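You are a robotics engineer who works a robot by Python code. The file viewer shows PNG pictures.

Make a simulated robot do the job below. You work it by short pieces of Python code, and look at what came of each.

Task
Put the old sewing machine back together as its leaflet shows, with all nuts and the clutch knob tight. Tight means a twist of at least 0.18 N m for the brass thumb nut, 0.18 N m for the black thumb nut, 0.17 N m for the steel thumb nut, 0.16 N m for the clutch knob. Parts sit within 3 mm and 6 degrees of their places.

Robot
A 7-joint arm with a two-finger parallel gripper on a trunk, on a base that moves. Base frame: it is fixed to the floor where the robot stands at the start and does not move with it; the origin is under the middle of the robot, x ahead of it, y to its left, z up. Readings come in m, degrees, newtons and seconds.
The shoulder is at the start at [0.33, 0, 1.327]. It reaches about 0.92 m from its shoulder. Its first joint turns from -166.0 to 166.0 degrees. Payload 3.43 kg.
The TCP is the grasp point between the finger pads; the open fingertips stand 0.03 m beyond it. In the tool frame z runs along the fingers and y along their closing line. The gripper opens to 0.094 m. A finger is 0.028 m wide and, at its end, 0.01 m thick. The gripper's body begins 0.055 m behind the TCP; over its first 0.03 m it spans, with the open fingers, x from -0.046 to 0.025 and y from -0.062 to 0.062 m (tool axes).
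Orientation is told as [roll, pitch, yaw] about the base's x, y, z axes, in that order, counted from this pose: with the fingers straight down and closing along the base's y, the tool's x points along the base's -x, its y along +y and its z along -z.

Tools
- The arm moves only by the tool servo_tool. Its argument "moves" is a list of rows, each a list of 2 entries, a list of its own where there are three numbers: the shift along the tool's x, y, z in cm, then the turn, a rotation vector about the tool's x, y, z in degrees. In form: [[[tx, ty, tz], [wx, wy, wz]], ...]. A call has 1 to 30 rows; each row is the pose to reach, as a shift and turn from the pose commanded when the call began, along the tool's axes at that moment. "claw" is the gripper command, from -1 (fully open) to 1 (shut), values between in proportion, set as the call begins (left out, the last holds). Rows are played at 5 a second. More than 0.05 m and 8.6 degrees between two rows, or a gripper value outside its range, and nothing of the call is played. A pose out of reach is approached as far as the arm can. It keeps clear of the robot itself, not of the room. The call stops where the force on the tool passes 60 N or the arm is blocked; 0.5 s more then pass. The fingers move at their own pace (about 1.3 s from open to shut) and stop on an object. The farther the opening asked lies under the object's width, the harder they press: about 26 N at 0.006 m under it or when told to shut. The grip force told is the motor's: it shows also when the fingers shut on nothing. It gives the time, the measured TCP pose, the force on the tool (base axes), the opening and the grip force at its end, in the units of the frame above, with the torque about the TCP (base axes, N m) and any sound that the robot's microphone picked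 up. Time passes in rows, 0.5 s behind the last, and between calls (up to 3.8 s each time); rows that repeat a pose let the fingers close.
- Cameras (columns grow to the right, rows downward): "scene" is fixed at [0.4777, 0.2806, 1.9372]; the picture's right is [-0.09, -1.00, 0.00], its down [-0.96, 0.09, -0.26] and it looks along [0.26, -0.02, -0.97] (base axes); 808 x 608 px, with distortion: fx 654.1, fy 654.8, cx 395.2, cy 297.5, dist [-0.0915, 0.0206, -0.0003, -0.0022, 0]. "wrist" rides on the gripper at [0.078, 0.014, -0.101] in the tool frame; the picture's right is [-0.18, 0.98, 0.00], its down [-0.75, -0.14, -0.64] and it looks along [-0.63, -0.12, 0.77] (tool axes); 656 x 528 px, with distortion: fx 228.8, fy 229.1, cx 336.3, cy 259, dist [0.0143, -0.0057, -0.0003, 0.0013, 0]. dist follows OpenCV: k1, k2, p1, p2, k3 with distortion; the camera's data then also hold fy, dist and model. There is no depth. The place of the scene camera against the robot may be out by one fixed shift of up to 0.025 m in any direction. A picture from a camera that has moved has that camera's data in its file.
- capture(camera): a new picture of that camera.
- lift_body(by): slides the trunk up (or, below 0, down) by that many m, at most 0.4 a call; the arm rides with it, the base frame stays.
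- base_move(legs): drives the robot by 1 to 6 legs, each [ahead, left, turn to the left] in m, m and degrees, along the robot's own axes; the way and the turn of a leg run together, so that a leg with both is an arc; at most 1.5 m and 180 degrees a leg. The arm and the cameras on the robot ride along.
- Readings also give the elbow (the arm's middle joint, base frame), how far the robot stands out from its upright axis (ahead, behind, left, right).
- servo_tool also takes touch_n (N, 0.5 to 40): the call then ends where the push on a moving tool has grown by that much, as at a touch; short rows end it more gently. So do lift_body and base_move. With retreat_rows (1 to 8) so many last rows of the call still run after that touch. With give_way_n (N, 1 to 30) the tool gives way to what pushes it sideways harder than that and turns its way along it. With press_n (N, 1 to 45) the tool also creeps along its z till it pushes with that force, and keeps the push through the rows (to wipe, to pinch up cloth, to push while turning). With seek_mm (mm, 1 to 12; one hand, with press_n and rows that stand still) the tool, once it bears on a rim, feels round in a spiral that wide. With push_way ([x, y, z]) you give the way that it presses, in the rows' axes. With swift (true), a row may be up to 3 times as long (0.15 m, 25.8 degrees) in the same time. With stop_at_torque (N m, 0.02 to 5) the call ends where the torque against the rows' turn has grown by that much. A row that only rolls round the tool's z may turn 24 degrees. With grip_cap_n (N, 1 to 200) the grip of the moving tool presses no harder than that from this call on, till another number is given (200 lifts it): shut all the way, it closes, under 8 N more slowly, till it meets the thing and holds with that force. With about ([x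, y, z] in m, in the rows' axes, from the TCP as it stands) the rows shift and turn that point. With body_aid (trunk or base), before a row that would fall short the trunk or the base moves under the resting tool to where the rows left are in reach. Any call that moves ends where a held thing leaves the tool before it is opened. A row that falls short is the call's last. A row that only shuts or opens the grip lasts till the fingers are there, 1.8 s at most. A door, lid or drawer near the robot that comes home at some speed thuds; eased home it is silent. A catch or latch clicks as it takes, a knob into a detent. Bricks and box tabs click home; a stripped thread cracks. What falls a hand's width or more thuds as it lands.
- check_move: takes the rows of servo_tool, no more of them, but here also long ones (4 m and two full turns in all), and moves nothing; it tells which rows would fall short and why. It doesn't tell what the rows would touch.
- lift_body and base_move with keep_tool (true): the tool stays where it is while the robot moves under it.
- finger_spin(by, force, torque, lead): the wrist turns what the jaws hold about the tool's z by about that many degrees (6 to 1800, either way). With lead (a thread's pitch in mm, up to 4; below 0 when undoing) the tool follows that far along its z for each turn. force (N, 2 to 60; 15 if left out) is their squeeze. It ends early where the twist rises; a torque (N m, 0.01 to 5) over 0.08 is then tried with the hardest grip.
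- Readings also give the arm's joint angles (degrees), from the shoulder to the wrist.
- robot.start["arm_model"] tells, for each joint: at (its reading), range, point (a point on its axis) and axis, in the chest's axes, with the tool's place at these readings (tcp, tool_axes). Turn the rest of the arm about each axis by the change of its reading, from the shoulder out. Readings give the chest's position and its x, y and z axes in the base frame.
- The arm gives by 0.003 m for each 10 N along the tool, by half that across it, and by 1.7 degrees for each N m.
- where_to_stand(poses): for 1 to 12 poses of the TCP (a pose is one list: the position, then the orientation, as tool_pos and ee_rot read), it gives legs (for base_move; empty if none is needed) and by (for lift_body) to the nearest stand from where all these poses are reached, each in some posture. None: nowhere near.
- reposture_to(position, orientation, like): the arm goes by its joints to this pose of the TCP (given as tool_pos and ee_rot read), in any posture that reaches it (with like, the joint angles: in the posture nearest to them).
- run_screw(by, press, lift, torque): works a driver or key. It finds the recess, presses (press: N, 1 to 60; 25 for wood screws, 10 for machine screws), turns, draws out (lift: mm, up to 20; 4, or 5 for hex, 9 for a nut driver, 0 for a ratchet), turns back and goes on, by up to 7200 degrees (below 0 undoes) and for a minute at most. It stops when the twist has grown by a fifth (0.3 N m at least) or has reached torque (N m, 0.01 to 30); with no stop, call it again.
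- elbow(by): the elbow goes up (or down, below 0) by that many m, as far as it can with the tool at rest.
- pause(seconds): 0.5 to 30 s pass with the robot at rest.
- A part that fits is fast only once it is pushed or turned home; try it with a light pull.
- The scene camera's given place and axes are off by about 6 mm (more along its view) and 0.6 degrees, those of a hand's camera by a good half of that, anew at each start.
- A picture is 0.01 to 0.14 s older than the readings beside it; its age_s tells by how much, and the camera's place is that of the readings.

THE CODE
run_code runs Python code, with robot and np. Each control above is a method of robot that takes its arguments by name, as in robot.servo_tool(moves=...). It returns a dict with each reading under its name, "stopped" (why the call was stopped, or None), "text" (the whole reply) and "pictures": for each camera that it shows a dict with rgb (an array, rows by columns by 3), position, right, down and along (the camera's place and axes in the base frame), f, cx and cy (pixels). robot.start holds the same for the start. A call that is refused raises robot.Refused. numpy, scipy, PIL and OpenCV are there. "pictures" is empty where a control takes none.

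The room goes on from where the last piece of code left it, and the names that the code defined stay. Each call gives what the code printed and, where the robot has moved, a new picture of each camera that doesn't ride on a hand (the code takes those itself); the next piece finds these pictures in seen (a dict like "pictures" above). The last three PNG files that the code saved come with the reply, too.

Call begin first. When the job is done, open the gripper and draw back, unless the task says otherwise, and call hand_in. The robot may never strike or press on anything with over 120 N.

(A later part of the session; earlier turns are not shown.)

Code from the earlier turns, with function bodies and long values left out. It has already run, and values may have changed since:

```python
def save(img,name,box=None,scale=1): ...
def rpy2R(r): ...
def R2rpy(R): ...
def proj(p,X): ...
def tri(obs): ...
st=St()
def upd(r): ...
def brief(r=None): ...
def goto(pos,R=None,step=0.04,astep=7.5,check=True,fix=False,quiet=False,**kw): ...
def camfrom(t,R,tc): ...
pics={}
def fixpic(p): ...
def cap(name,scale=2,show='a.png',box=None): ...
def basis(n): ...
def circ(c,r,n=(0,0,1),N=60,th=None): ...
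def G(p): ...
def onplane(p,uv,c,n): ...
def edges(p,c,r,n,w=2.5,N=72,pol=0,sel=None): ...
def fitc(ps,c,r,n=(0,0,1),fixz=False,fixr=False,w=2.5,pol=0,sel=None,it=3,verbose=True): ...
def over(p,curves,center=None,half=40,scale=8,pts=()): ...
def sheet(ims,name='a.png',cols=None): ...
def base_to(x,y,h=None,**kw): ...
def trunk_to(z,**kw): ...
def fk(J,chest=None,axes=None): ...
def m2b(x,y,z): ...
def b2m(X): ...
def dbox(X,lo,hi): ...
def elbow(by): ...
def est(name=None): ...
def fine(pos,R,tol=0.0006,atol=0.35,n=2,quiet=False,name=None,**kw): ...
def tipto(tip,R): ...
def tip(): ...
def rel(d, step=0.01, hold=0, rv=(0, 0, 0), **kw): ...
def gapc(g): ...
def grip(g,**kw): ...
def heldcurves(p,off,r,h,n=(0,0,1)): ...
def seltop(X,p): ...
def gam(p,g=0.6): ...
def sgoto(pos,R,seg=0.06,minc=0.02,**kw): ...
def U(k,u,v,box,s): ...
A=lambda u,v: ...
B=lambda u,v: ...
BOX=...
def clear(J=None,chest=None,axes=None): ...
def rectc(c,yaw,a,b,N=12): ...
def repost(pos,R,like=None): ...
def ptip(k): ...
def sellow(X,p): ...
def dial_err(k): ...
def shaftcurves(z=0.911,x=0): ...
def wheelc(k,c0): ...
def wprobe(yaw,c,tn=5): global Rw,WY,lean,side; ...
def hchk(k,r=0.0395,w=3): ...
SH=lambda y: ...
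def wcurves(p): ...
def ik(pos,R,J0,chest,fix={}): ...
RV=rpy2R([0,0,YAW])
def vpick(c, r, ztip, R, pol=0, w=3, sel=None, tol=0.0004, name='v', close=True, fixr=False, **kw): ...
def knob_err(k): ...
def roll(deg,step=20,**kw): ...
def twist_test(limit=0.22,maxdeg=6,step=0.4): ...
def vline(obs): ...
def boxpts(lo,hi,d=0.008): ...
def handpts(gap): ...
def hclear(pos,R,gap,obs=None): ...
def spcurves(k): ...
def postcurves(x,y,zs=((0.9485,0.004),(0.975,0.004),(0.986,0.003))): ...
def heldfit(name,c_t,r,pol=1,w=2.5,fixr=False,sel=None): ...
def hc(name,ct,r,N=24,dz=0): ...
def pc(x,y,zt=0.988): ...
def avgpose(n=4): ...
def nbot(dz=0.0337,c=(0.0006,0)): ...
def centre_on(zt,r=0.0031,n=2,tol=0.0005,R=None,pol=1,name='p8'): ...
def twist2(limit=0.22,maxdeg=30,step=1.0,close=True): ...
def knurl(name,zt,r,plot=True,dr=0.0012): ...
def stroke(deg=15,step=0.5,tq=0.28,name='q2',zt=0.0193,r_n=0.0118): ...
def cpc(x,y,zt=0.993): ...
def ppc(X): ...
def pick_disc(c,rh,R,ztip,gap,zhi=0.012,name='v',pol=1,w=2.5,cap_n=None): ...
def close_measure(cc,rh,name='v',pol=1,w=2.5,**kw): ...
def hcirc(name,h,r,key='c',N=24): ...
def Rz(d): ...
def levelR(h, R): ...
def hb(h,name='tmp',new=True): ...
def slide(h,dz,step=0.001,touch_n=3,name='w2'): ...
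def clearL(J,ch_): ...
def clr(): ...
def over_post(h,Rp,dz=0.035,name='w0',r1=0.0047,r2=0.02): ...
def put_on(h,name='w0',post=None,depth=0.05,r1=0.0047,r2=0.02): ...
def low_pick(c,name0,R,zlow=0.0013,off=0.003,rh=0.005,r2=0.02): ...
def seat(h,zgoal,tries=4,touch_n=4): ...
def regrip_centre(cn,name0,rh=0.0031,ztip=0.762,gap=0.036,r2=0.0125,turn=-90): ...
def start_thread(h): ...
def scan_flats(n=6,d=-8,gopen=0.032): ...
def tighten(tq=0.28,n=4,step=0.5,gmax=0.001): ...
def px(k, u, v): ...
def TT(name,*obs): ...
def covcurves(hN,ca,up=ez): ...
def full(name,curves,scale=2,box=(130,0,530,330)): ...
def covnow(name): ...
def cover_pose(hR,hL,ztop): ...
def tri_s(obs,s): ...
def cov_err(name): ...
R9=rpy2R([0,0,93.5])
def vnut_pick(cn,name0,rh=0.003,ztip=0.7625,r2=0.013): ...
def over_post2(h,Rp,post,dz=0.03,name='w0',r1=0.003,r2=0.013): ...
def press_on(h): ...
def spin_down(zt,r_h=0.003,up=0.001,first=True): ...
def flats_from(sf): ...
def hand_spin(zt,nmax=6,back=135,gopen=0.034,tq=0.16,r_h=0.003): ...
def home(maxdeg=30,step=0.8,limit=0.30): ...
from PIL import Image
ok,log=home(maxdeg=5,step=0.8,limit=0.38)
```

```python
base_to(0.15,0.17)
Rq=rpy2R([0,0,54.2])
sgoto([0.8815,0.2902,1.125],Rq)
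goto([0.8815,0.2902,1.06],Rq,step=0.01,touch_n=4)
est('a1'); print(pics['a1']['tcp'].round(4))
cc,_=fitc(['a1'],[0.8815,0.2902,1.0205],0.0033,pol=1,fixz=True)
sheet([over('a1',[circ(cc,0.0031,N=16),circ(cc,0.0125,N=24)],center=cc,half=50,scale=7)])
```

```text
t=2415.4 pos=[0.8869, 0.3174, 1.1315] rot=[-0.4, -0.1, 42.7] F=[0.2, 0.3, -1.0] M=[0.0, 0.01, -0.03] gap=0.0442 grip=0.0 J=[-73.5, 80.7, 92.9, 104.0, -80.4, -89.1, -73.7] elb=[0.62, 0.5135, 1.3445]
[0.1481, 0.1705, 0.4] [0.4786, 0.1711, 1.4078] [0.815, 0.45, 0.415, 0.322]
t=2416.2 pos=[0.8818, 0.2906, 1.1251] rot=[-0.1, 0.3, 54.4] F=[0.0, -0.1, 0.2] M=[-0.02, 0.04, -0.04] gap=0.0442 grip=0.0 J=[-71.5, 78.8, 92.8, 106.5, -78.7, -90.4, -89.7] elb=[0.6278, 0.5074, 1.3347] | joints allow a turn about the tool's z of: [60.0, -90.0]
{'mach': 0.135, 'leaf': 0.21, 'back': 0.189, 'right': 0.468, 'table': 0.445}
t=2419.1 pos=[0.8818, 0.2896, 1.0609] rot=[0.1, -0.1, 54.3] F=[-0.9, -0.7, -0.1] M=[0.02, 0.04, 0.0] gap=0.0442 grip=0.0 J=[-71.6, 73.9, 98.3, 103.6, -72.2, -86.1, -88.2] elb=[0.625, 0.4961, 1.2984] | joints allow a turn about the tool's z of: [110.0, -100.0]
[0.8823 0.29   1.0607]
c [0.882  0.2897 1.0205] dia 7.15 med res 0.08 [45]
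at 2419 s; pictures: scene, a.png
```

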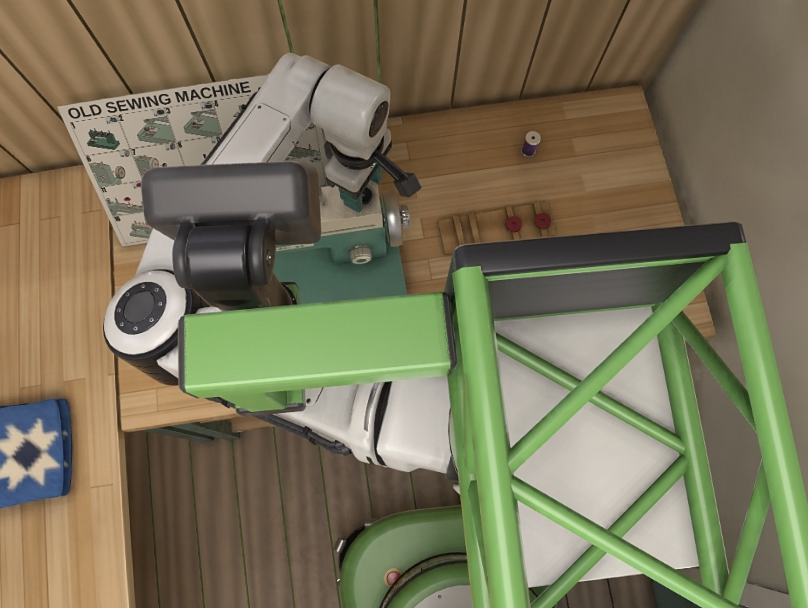

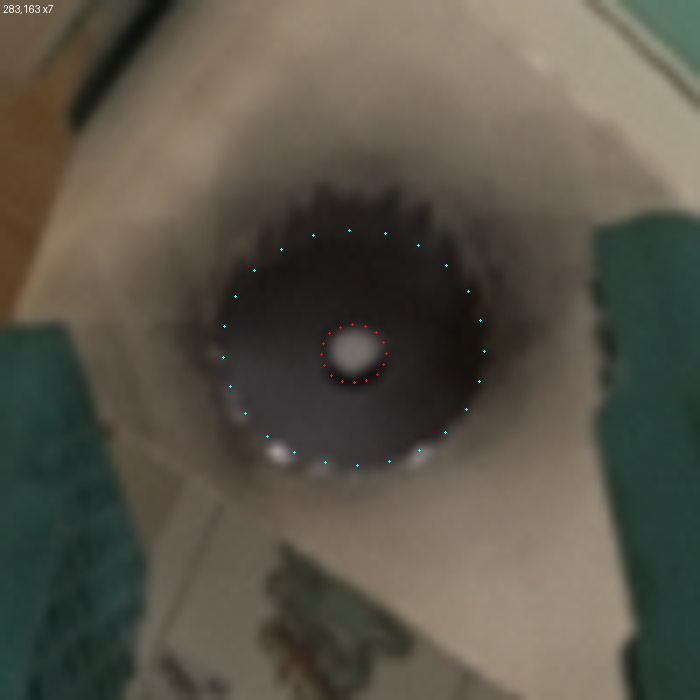

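```python
e=np.array([cc[0],cc[1],1.0415])-pics['a1']['tcp']; print(e)
rel(e,step=0.003,hold=2,touch_n=3)
grip(0.035)
centre_on(0.021,r=0.0033,n=2,tol=0.0007)
gap0max=0.0252
ok,log=home(maxdeg=44,step=1.0,limit=0.34)
brief(st.r); print(ok)
```

```text
[-0.0004 -0.0003 -0.0192]
t=2421.1 pos=[0.8813, 0.2914, 1.0412] rot=[0.1, -0.2, 54.3] F=[-0.2, -0.9, 0.8] M=[0.01, 0.01, -0.02] gap=0.0442 grip=0.1 J=[-71.5, 72.7, 100.2, 102.2, -70.6, -84.3, -87.7] elb=[0.6255, 0.4949, 1.2928] | mean force: [-0.08, -0.14, 0.03] | joints allow a turn about the tool's z of: [130.0, -100.0]
t=2421.8 pos=[0.8809, 0.2921, 1.0405] rot=[0.1, -0.1, 53.9] F=[-0.3, 0.1, 0.2] M=[0.02, 0.0, -0.02] gap=0.0352 grip=0.1 J=[-71.6, 72.6, 100.2, 102.3, -70.6, -84.2, -87.4] elb=[0.6233, 0.494, 1.2902] | mean force: [-0.3, 0.05, 0.09] | joints allow a turn about the tool's z of: [130.0, -100.0]
p8 held c (tool mm) [-0.1  -0.58 21.  ] dia 6.93
[0.8816 0.2915 1.0408] [ 0.09 -0.12 53.96]
gap 0.0242 m0 0.02 F [0.02, 0.08, 0.75]
[(0.7, 0.29, 0.1), (1.5, 0.34, 0.09), (2.7, 0.39, 0.11), (3.5, 0.27, 0.13), (4.5, 0.39, 0.1), (5.5, 0.26, 0.15), (6.7, 0.32, 0.17), (7.5, 0.33, 0.14), (8.8, 0.38, 0.1), (9.5, 0.23, 0.13), (10.5, 0.32, 0.13), (11.7, 0.42, 0.12), (12.5, 0.27, 0.15), (13.5, 0.39, 0.11), (14.4, 0.29, 0.09), (15.5, 0.29, 0.07), (16.6, 0.28, 0.12), (17.6, 0.21, 0.1), (18.5, 0.45, 0.11), (19.6, 0.49, 0.15), (20.7, 0.46, 0.15), (21.5, 0.3, 0.12), (22.4, 0.3, 0.13), (23.7, 0.42, -0.05), (24.5, 0.24, 0.02), (25.6, 0.52, 0.08), (26.4, 0.32, 0.13), (27.6, 0.33, 0.17), (28.5, 0.39, 0.1), (29.7, 0.5, 0.16), (30.4, 0.27, 0.14), (31.6, 0.34, 0.08), (32.6, 0.29, 0.22), (33.5, 0.32, 0.14), (34.6, 0.31, 0.15), (35.5, 0.35, 0.3), (36.5, 0.37, 0.23), (37.4, 0.31, 0.22), (38.8, 0.38, 0.11), (39.6, 0.28, 0.17), (40.3, 0.25, 0.23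), (41.6, 0.34, 0.15), (42.5, 0.32, 0.11), (43.6, 0.47, 0.12)] gap 0.0243 F [-1.3, -1.5, -0.3]
t=2490.8 pos=[0.8809, 0.2901, 1.0406] rot=[0.6, -0.2, 10.3] F=[-1.9, -2.4, 0.5] M=[0.19, 0.02, 0.12] gap=0.0243 grip=26.2 J=[-70.0, 77.3, 104.0, 102.3, -73.8, -79.7, -45.8] elb=[0.6337, 0.4982, 1.3186] | mean force: [-1.63, -1.42, -0.07]
False
at 2491 s; pictures: scene
```

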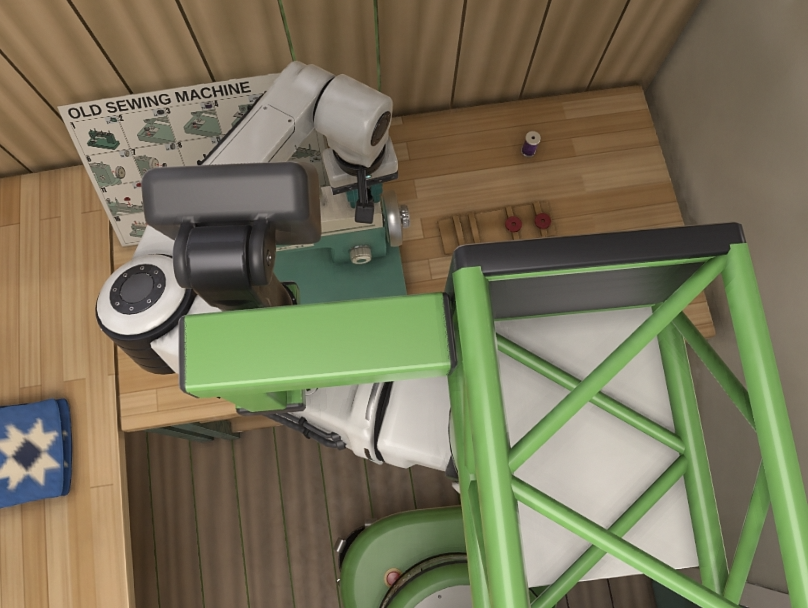

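```python
roll(-0.4); grip(0.035); roll(-45)
centre_on(0.021,r=0.0033,n=2,tol=0.0007)
ok,log=home(maxdeg=40,step=1.0,limit=0.34)
brief(st.r); print(ok)
```

```text
t=2491.2 pos=[0.8809, 0.2902, 1.0406] rot=[0.6, -0.2, 10.3] F=[-1.3, -1.4, 1.4] M=[0.31, -0.03, 0.0] gap=0.0243 grip=25.9 J=[-70.0, 77.3, 104.0, 102.3, -73.8, -79.7, -45.8] elb=[0.6337, 0.4982, 1.3186] | joints allow a turn about the tool's z of: [90.0, -150.0]
t=2492.2 pos=[0.8815, 0.2916, 1.0407] rot=[0.3, -0.1, 10.4] F=[-0.6, 0.6, 0.1] M=[-0.01, 0.02, 0.0] gap=0.0354 grip=0.1 J=[-70.2, 77.2, 103.9, 102.1, -74.0, -79.6, -45.5] elb=[0.6328, 0.4984, 1.316] | mean force: [-0.86, -0.75, 0.09] | joints allow a turn about the tool's z of: [90.0, -150.0]
t=2493.5 pos=[0.8823, 0.2901, 1.0409] rot=[0.2, -0.1, 55.5] F=[-0.2, -0.1, 0.2] M=[0.03, -0.02, -0.01] gap=0.0354 grip=0.0 J=[-71.4, 72.3, 99.7, 102.2, -70.5, -84.9, -88.8] elb=[0.6209, 0.4932, 1.2898] | joints allow a turn about the tool's z of: [130.0, -100.0]
p8 held c (tool mm) [-0.12  0.47 21.  ] dia 6.91
[0.8831 0.2901 1.0414] [ 0.19 -0.06 55.46]
gap 0.0241 m0 0.07 F [-0.17, 0.42, 0.57]
[(0.8, 0.35, 0.06), (1.8, 0.37, 0.1), (2.9, 0.49, 0.16), (3.7, 0.29, 0.11), (5.1, 0.39, 0.03), (5.8, 0.26, 0.27), (6.7, 0.42, 0.26), (7.9, 0.42, 0.28), (8.8, 0.32, 0.33), (9.8, 0.35, 0.07), (10.9, 0.46, 0.15), (11.8, 0.39, 0.21), (12.8, 0.47, 0.04), (14.0, 0.53, 0.27), (14.8, 0.36, 0.03), (16.1, 0.56, 0.12), (16.9, 0.2, -0.03), (18.0, 0.43, 0.03), (18.6, 0.23, 0.26), (19.8, 0.53, 0.2), (20.8, 0.53, 0.27), (22.0, 0.52, 0.16), (22.7, 0.34, 0.2), (23.9, 0.41, 0.12), (24.6, 0.48, 0.21), (25.7, 0.46, 0.15), (26.8, 0.36, 0.13), (27.8, 0.51, 0.24), (28.9, 0.41, 0.29), (29.7, 0.43, 0.16), (31.0, 0.48, 0.13), (31.8, 0.45, 0.1), (32.6, 0.39, 0.21), (33.8, 0.41, 0.2), (34.8, 0.35, 0.08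), (35.7, 0.38, 0.21), (36.8, 0.42, 0.11), (37.9, 0.39, 0.18), (38.9, 0.29, 0.12), (39.6, 0.32, 0.23)] gap 0.0248 F [-1.2, -1.1, 0.9]
t=2556.3 pos=[0.8824, 0.2908, 1.0407] rot=[0.1, 0.1, 16.0] F=[-0.6, -0.5, 0.2] M=[0.04, 0.07, 0.23] gap=0.0248 grip=26.0 J=[-70.4, 76.4, 103.1, 101.9, -73.7, -80.6, -50.6] elb=[0.6331, 0.4996, 1.313] | mean force: [-0.96, -0.41, 1.09]
False
at 2556 s; pictures: scene
```

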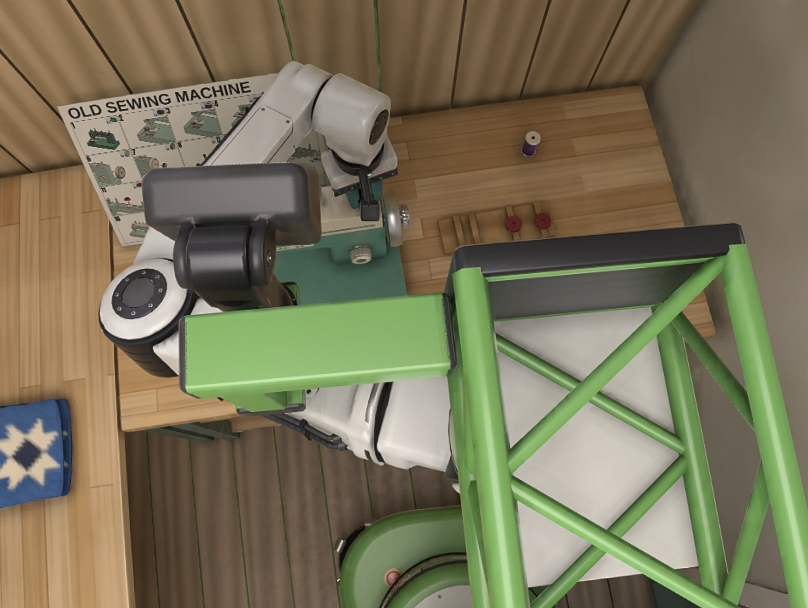

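```python
roll(-0.4); grip(0.035); roll(-49)
centre_on(0.021,r=0.0033,n=2,tol=0.0007)
ok,log=home(maxdeg=16,step=0.8,limit=0.32)
brief(st.r); print(ok)
```

```text
t=2556.6 pos=[0.8824, 0.2908, 1.0407] rot=[0.2, 0.1, 15.9] F=[0.0, -0.2, 0.7] M=[-0.06, 0.01, 0.29] gap=0.0248 grip=25.8 J=[-70.3, 76.4, 103.1, 101.9, -73.7, -80.6, -50.6] elb=[0.6331, 0.4996, 1.313] | joints allow a turn about the tool's z of: [90.0, -140.0]
t=2557.5 pos=[0.8821, 0.2903, 1.0411] rot=[0.2, 0.2, 15.9] F=[0.7, -0.2, -0.6] M=[0.0, 0.02, -0.02] gap=0.0347 grip=0.1 J=[-70.5, 76.4, 103.1, 102.0, -73.8, -80.6, -50.5] elb=[0.6316, 0.4993, 1.3114] | mean force: [0.17, -0.52, 0.47] | joints allow a turn about the tool's z of: [90.0, -140.0]
t=2558.6 pos=[0.8823, 0.29, 1.0412] rot=[0.1, -0.1, 65.0] F=[-0.7, 0.0, 1.0] M=[0.0, 0.03, 0.01] gap=0.0347 grip=0.1 J=[-71.6, 71.6, 99.2, 102.2, -69.9, -85.5, -98.1] elb=[0.622, 0.4944, 1.2876] | joints allow a turn about the tool's z of: [140.0, -90.0]
p8 held c (tool mm) [ 0.33  0.71 21.  ] dia 7.16
p8 held c (tool mm) [-0.52  0.06 21.  ] dia 7.14
[0.8826 0.2902 1.0408] [ 0.11 -0.14 64.81]
gap 0.0246 m0 0.14 F [1.07, -0.5, 0.32]
after 3 s 0.25
after 3 s 0.24
after 3 s 0.24
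after 3 s 0.21
after 3 s 0.23
[(0.7, 0.31, 0.24), (1.4, 0.36, 0.22), (2.2, 0.25, 0.22), (2.7, 0.45, 0.34), (3.4, 0.37, 0.32), (4.3, 0.45, 0.38), (5.0, 0.39, 0.34), (6.1, 0.3, 0.26), (6.9, 0.45, 0.34), (7.6, 0.42, 0.3), (8.3, 0.42, 0.36)] gap 0.0253 F [2.7, -0.7, 0.5]
t=2592.3 pos=[0.8826, 0.2905, 1.041] rot=[0.0, -0.2, 56.6] F=[2.3, -0.5, -0.4] M=[-0.09, -0.11, 0.23] gap=0.0253 grip=25.6 J=[-71.8, 72.2, 99.7, 102.5, -70.3, -84.6, -89.8] elb=[0.6221, 0.4912, 1.2898] | mean force: [3.41, -1.09, -0.11]
False
at 2592 s; pictures: scene
```

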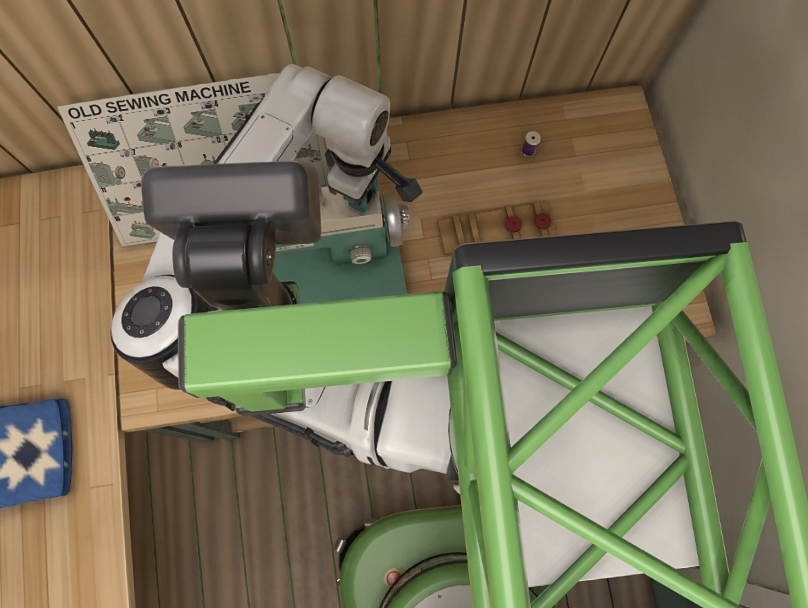

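```python
roll(-0.5); grip(0.044)
rel([0,0,0.09],step=0.015)
sgoto([0.8774,0.3535,1.128],R9)
est('b1')
PINR=np.array([0.8774,0.3535,1.071]); PINL=np.array([0.8735,0.4128,1.071])
save(pics['b1']['rgb'],'b.png',None,2)
print(proj(pics['b1'],PINR),proj(pics['b1'],PINL))
```

```text
t=2592.6 pos=[0.8825, 0.2905, 1.041] rot=[-0.1, -0.2, 56.4] F=[2.6, -1.6, -0.5] M=[0.0, 0.08, 0.23] gap=0.0253 grip=26.2 J=[-71.8, 72.2, 99.7, 102.5, -70.3, -84.6, -89.8] elb=[0.6221, 0.4912, 1.2898] | joints allow a turn about the tool's z of: [130.0, -100.0]
t=2593.4 pos=[0.8802, 0.2915, 1.0407] rot=[-0.1, -0.1, 56.4] F=[-0.5, -0.3, -0.1] M=[0.02, 0.01, -0.01] gap=0.0442 grip=0.0 J=[-72.0, 72.2, 99.7, 102.7, -70.3, -84.7, -89.8] elb=[0.6214, 0.4926, 1.2899] | mean force: [1.62, -0.36, -0.63] | joints allow a turn about the tool's z of: [130.0, -100.0]
t=2595.0 pos=[0.8801, 0.2896, 1.1301] rot=[-0.1, -0.1, 56.4] F=[-0.3, 0.0, 0.7] M=[-0.03, -0.01, -0.01] gap=0.0442 grip=0.1 J=[-71.5, 79.6, 92.5, 107.3, -79.2, -90.5, -92.6] elb=[0.629, 0.5037, 1.3383] | joints allow a turn about the tool's z of: [50.0, -80.0]
t=2597.1 pos=[0.8785, 0.3563, 1.1276] rot=[0.2, -0.3, 93.6] F=[0.1, -0.8, 0.2] M=[0.01, 0.0, 0.02] gap=0.0442 grip=0.1 J=[-77.8, 77.5, 90.3, 102.8, -77.5, -92.7, -118.6] elb=[0.5885, 0.5207, 1.3271] | joints allow a turn about the tool's z of: [80.0, -60.0]
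{'mach': 0.133, 'leaf': 0.207, 'back': 0.199, 'right': 0.469, 'table': 0.448}
[335.235  199.8773] [347.8243 261.6917]
at 2597 s; pictures: scene, b.png
```

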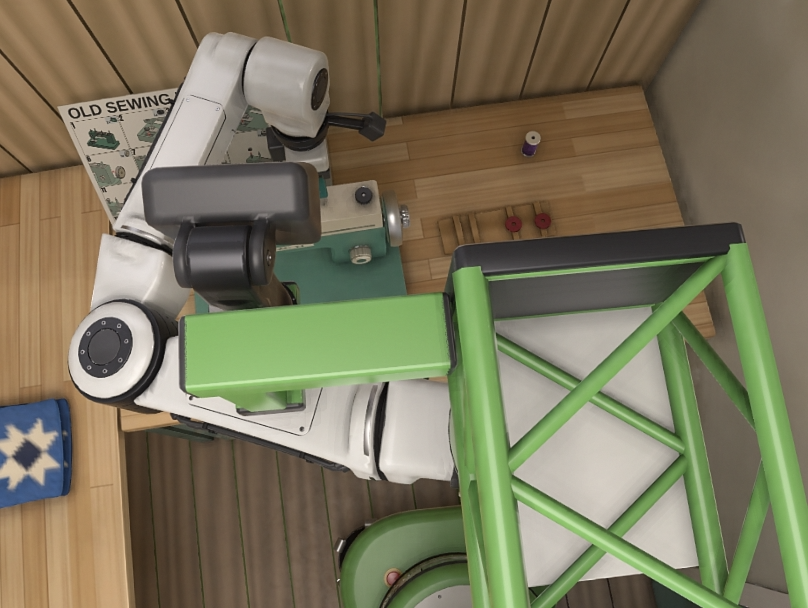

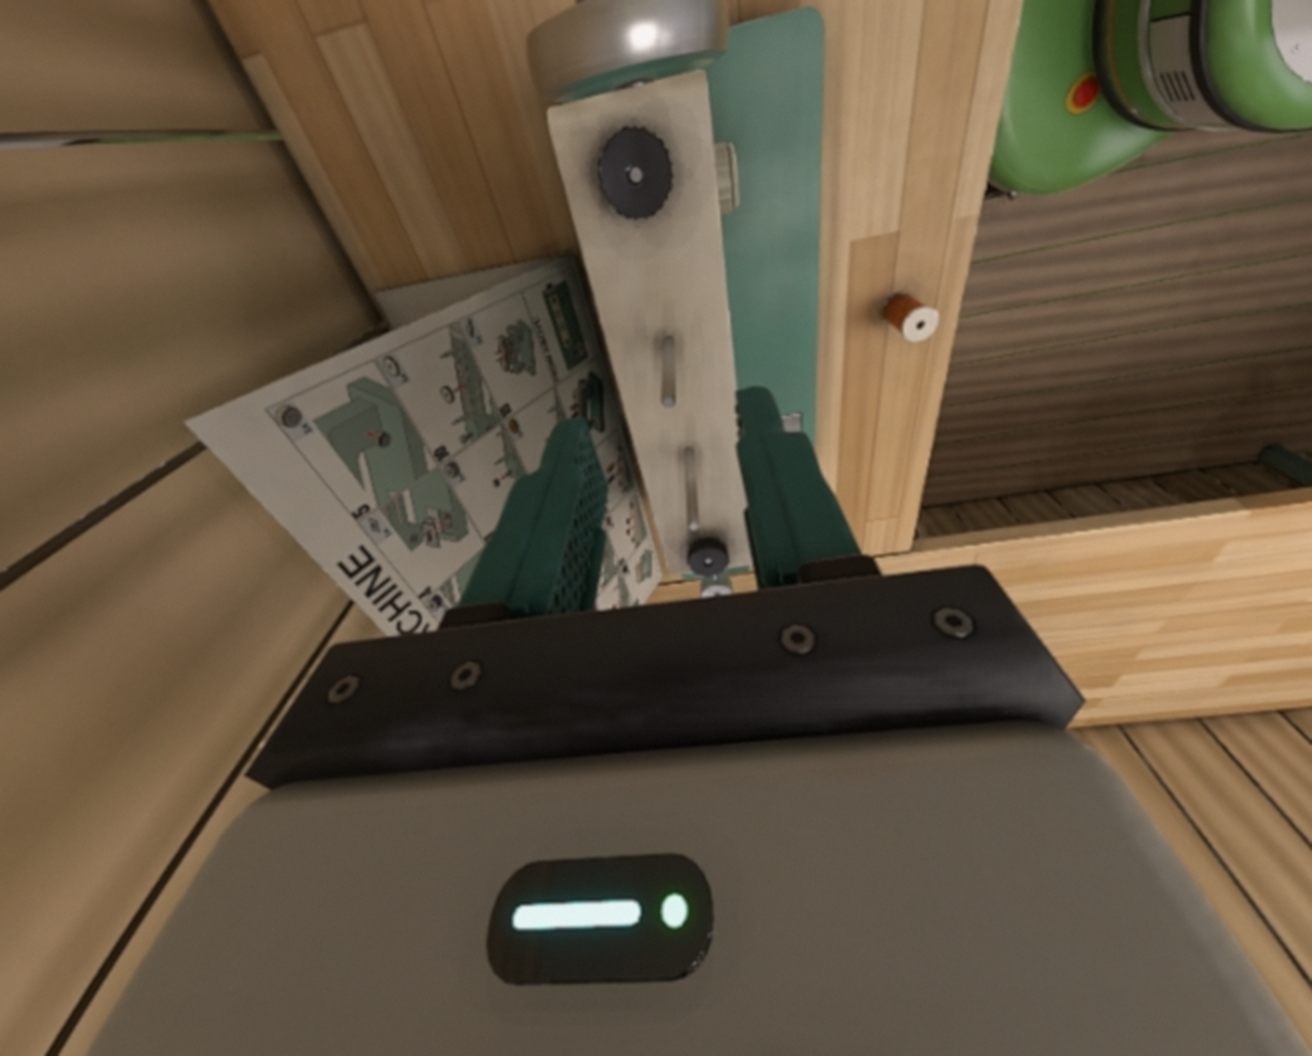

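```python
sgoto([0.875,0.41,1.12],R9); est('b2')
sgoto([0.875,0.385,1.12],rpy2R([0,0,45])); est('b3')
sgoto([0.895,0.385,1.12],rpy2R([0,0,3.5])); est('b4')
ims=[]
for X in (PINR,PINL):
    for k in ['b1','b2','b3','b4']:
        ims.append(over(k,[circ(X,0.0025,N=12)],center=X,half=18,scale=10))
sheet(ims,cols=4)
```

```text
t=2597.9 pos=[0.8757, 0.4073, 1.1194] rot=[0.1, -0.2, 93.6] F=[-0.5, -0.1, -0.2] M=[0.03, 0.0, -0.02] gap=0.0442 grip=0.1 J=[-82.0, 77.4, 90.8, 97.8, -77.3, -91.1, -109.5] elb=[0.567, 0.526, 1.3273] | joints allow a turn about the tool's z of: [90.0, -70.0]
{'mach': 0.125, 'leaf': 0.199, 'back': 0.207, 'right': 0.468, 'table': 0.44}
t=2600.4 pos=[0.8741, 0.3839, 1.1195] rot=[-0.3, -0.1, 45.3] F=[-0.3, 0.1, 0.0] M=[0.0, -0.05, 0.03] gap=0.0442 grip=0.0 J=[-80.4, 80.1, 93.4, 100.5, -79.7, -88.3, -65.9] elb=[0.5792, 0.5255, 1.3388] | joints allow a turn about the tool's z of: [40.0, -110.0]
{'mach': 0.124, 'leaf': 0.2, 'back': 0.204, 'right': 0.469, 'table': 0.439}
t=2602.5 pos=[0.895, 0.3856, 1.1203] rot=[0.2, -0.1, 3.1] F=[0.2, 0.6, -0.5] M=[0.0, -0.02, 0.01] gap=0.0442 grip=0.2 J=[-77.2, 82.4, 95.1, 96.3, -81.8, -85.9, -23.0] elb=[0.5965, 0.5223, 1.3543] | joints allow a turn about the tool's z of: [0.0, -160.0]
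{'mach': 0.125, 'leaf': 0.191, 'back': 0.185, 'right': 0.468, 'table': 0.44}
at 2602 s; pictures: scene, a.png
```

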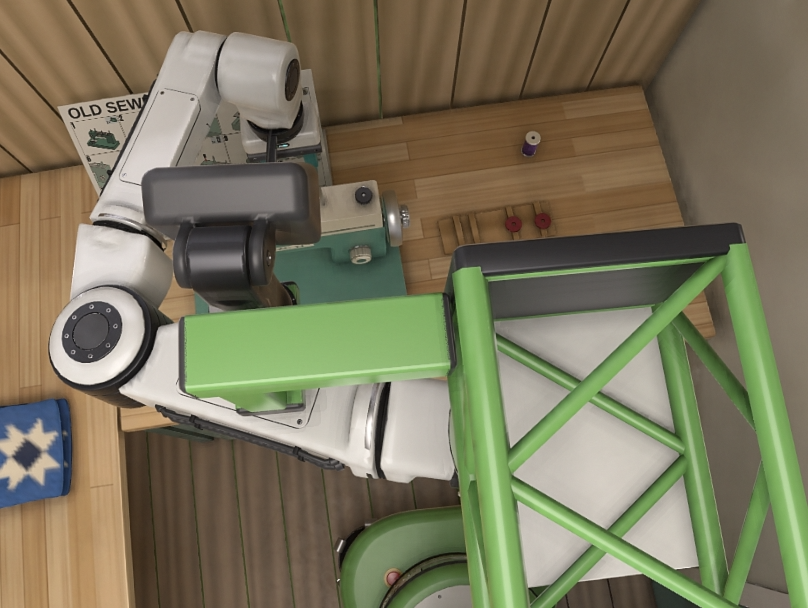

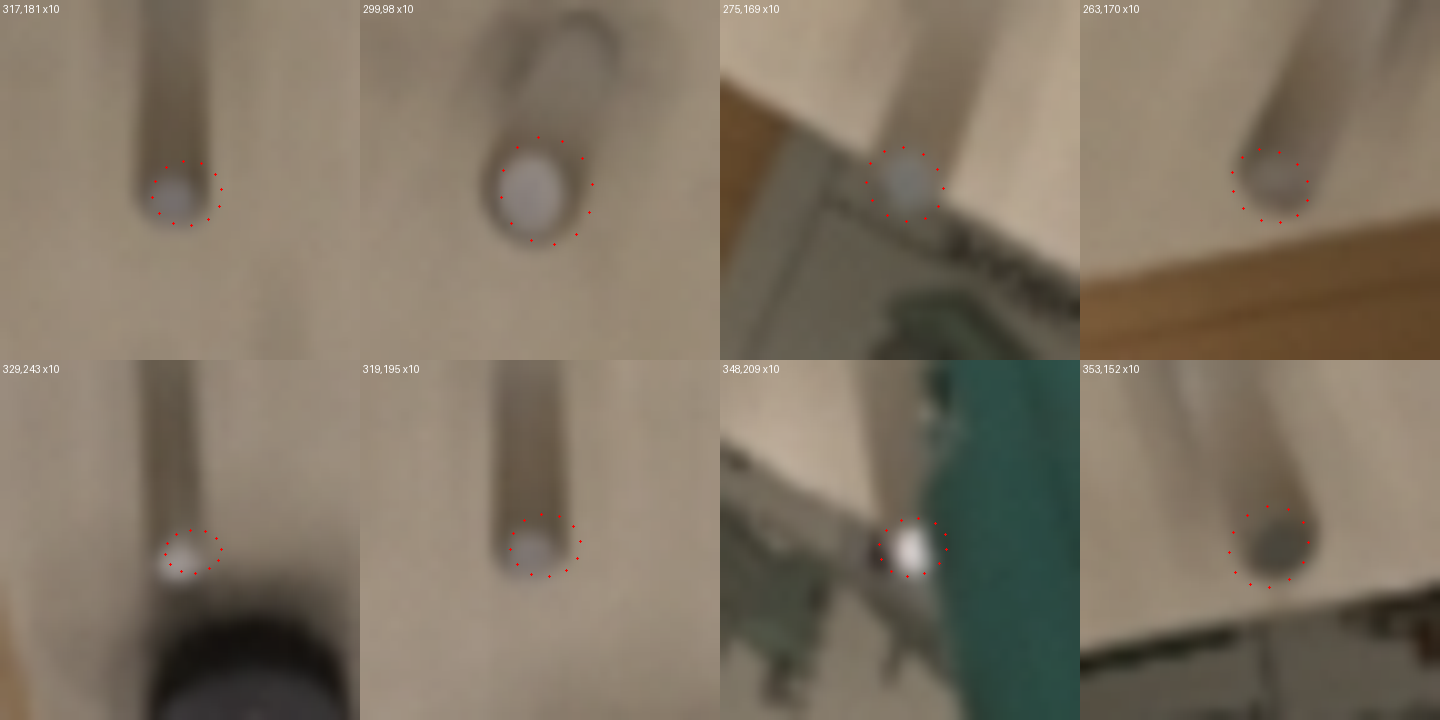

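```python
oR=[(pics['b1'],333.7,200.3),(pics['b2'],315.6,116.7),(pics['b3'],293.0,186.7),(pics['b4'],282.0,187.7)]
oL=[(pics['b1'],346.5,262.5),(pics['b2'],335.6,213.6),(pics['b3'],366.6,227.5),(pics['b4'],372.2,170.2)]
PINR,e1=tri(oR); PINL,e2=tri(oL); print(PINR,e1,PINL,e2,np.linalg.norm(PINR-PINL))
print(len(pics),list(pics.keys()))
save(pics['b4']['rgb'],'b.png',None,2)
```

```text
[0.8781 0.3537 1.0698] [array([ 0.6, -0.8]), array([0.5, 0.1]), array([0. , 0.6]), array([0.4, 0.7])] [0.8744 0.4136 1.0702] [array([ 0.4, -0.7]), array([ 0.4, -0. ]), array([0.1, 0.5]), array([0.3, 0.8])] 0.05999805091656855
182 ['o1', 'o2', 'o3', 'o4', 'l0', 'l1', 'l2', 'm0', 'm1', 'm2', 'c0', 'c1', 'c2', 'c3', 'c4', 'c5', 'c6', 'c7', 'f0', 'f1', 'f2', 'f3', 'h1', 'h2', 'r0', 'r1', 'r2', 'r3', 'e1', 'e2', 'e3', 'k1', 'k2', 'k3', 'k4', 'k5', 'k6', 'k7', 'k8', 'k9', 'b0', 'b1', 'b2', 'b3', 'b4', 'b5', 'b6', 'b7', 'b8', 'b9', 'b10', 'b11', 'p0', 'p1', 'p2', 'p3', 'p4', 'p5', 'p6', 'p7', 'p8', 'd0', 'd1', 'd2', 'd3', 'd4', 'd5', 'd6', 'd7', 'd8', 'd9', 'd10', 'd11', 'd12', 'd13', 'd14', 'w0', 'w1', 's0', 's1', 's2', 's3', 's4', 'w2', 'w3', 'w4', 'w5', 'w6', 'w7', 'wp', 'wq', 'e83', 'e84', 'w8', 'w9', 'w10', 'w11', 'w12', 'w13', 'w14', 'w15', 'w16', 'w17', 'w18', 'n0', 'n1', 'n2', 'n3', 'n4', 'e108', 'e109', 'v', 'n5', 'n6', 'n7', 'n8', 'n9', 'n10', 'q0', 'g0', 'g1', 'g2', 'g3', 'g4', 'g5', 'g6', 'g7', 'g8', 'g9', 'g10', 'g11', 'g12', 't0', 't1', 't2', 't3', 'e144', 'e145', 'h0', 'h3', 'h4', 'h5', 'e163', 'e164', 'tmp', 'p9', 'q1', 'q2', 'q3', 'v2', 'y0', 'y1', 's5', 's6', 's7', 'u0', 'u1', 'u2', 'u3', 'u4', 'u5', 'e295', 'u6', 'u7', 'u8', 'u9', 'z0', 'z1', 'z2', 'z3', 'z4', 'z5', 'z6', 'z7', 'z8', 'z9', 'k0', 'w0b', 'x0', 'x1', 'a1', 'a2']
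at 2602 s; pictures: b.png
```

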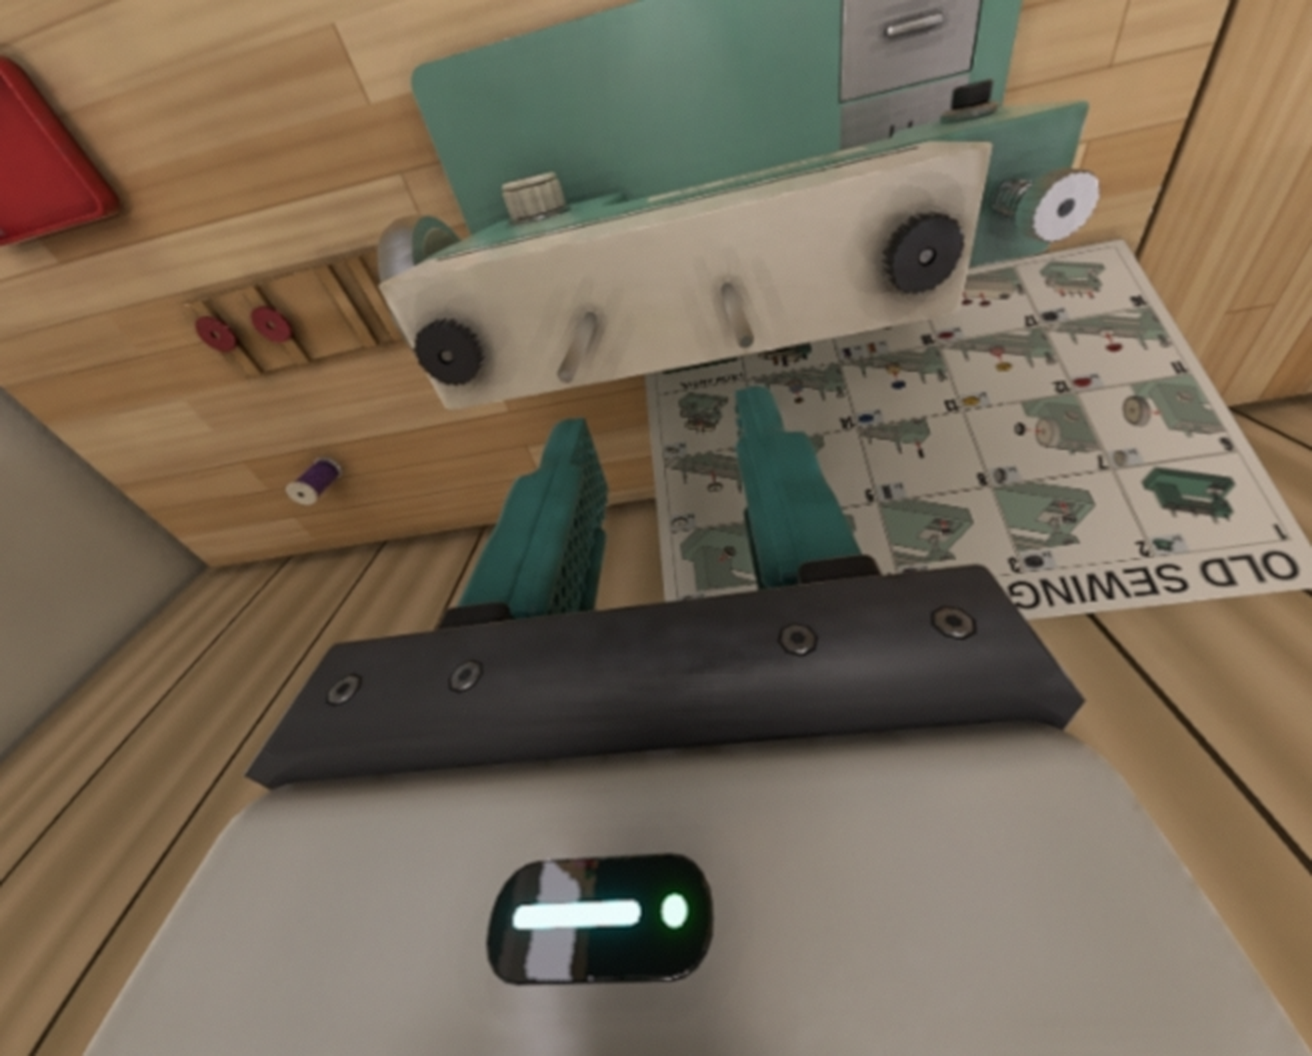

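```python
for k,nm in zip(['l0','l1','l2'],['a.png','b.png','c.png']):
    Image.fromarray(pics[k]['rgb']).rotate(180).resize((1312,1056),Image.LANCZOS).save(nm)
```

```text
at 2602 s; pictures: a.png, b.png, c.png
```

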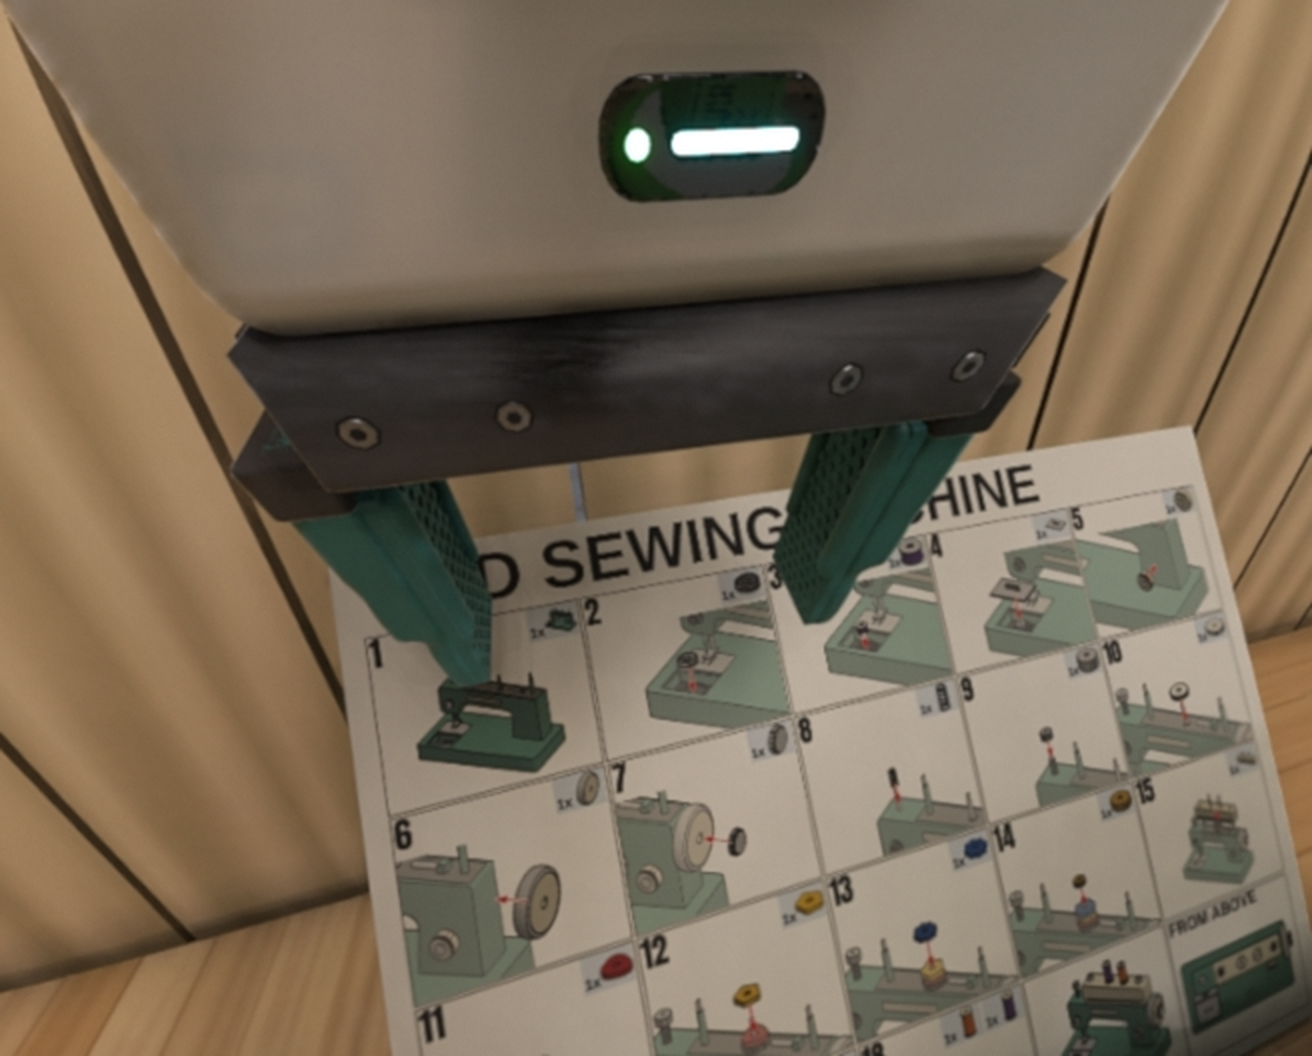

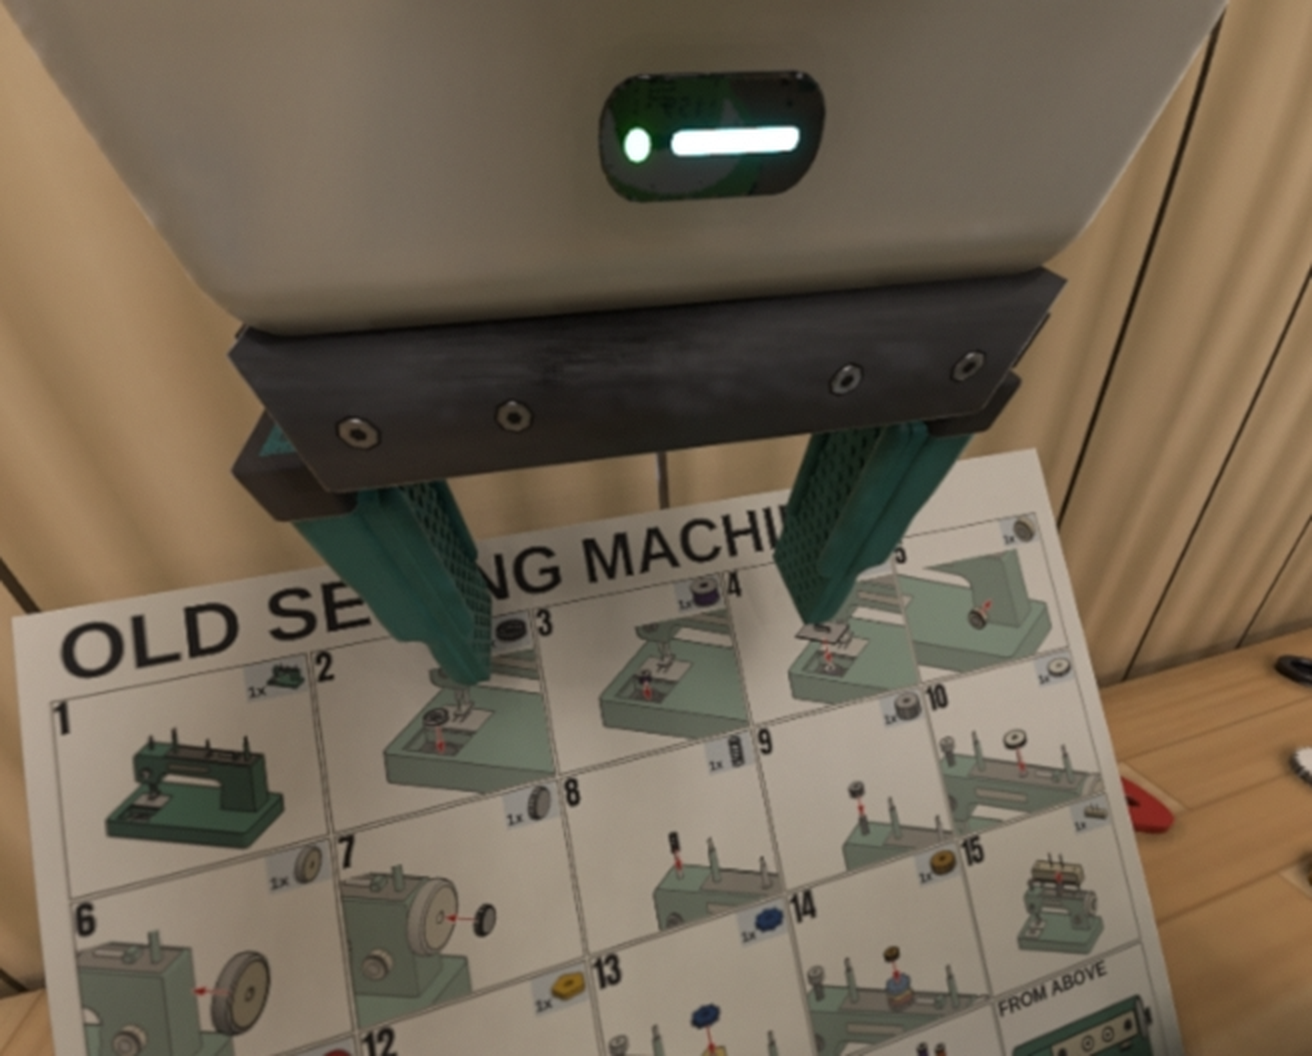

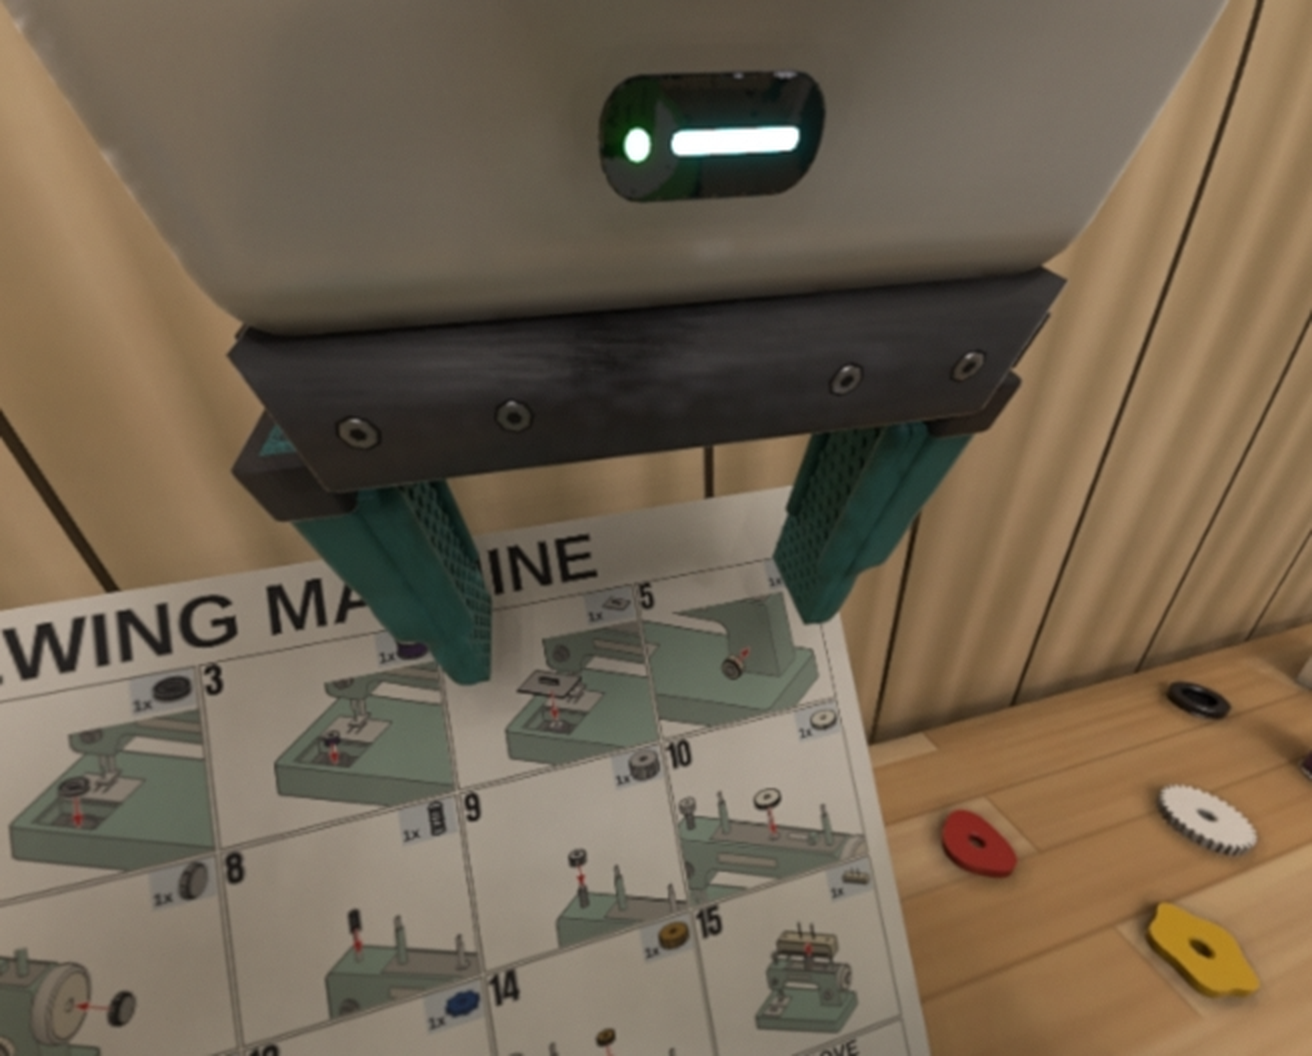

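```python
upd(robot.elbow(by=-0.04))
base_to(0.17,0.02)
sgoto([0.907,0.02,1.08],RV)
print(R2rpy(RV))
sgoto([0.907,-0.016,0.86],RV)
est('f0'); save(pics['f0']['rgb'],'a.png',None,2)
```

```text
t=2605.1 pos=[0.9155, 0.2319, 1.1194] rot=[0.1, 0.1, 3.4] F=[-0.2, -0.2, -0.4] M=[0.0, 0.0, 0.03] gap=0.0442 grip=0.0 J=[-77.7, 75.4, 87.8, 96.6, -75.6, -93.8, -21.6] elb=[0.6126, 0.3616, 1.311]
[0.1665, 0.0196, -0.4] [0.4976, 0.0179, 1.4064] [0.808, 0.45, 0.417, 0.327]
t=2609.4 pos=[0.9066, 0.0191, 1.0797] rot=[-0.5, -0.4, 3.4] F=[-0.2, -0.5, 0.6] M=[0.0, 0.01, 0.02] gap=0.0442 grip=0.0 J=[-57.5, 68.0, 90.9, 107.8, -68.7, -95.1, -52.9] elb=[0.7174, 0.2909, 1.2659] | joints allow a turn about the tool's z of: [190.0, -130.0]
{'mach': 0.145, 'leaf': 0.248, 'back': 0.171, 'right': 0.299, 'table': 0.401}
[0.  0.  3.5]
t=2613.1 pos=[0.9063, -0.0162, 0.8597] rot=[-0.2, 0.3, 3.2] F=[-0.1, 0.4, 0.5] M=[0.01, 0.0, 0.01] gap=0.0442 grip=0.0 J=[-52.7, 51.2, 103.8, 85.2, -51.5, -76.3, -45.4] elb=[0.6994, 0.2224, 1.1685] | joints allow a turn about the tool's z of: [230.0, -160.0]
{'mach': 0.063, 'leaf': 0.21, 'back': 0.177, 'right': 0.261, 'table': 0.18}
at 2613 s; pictures: scene, a.png
```

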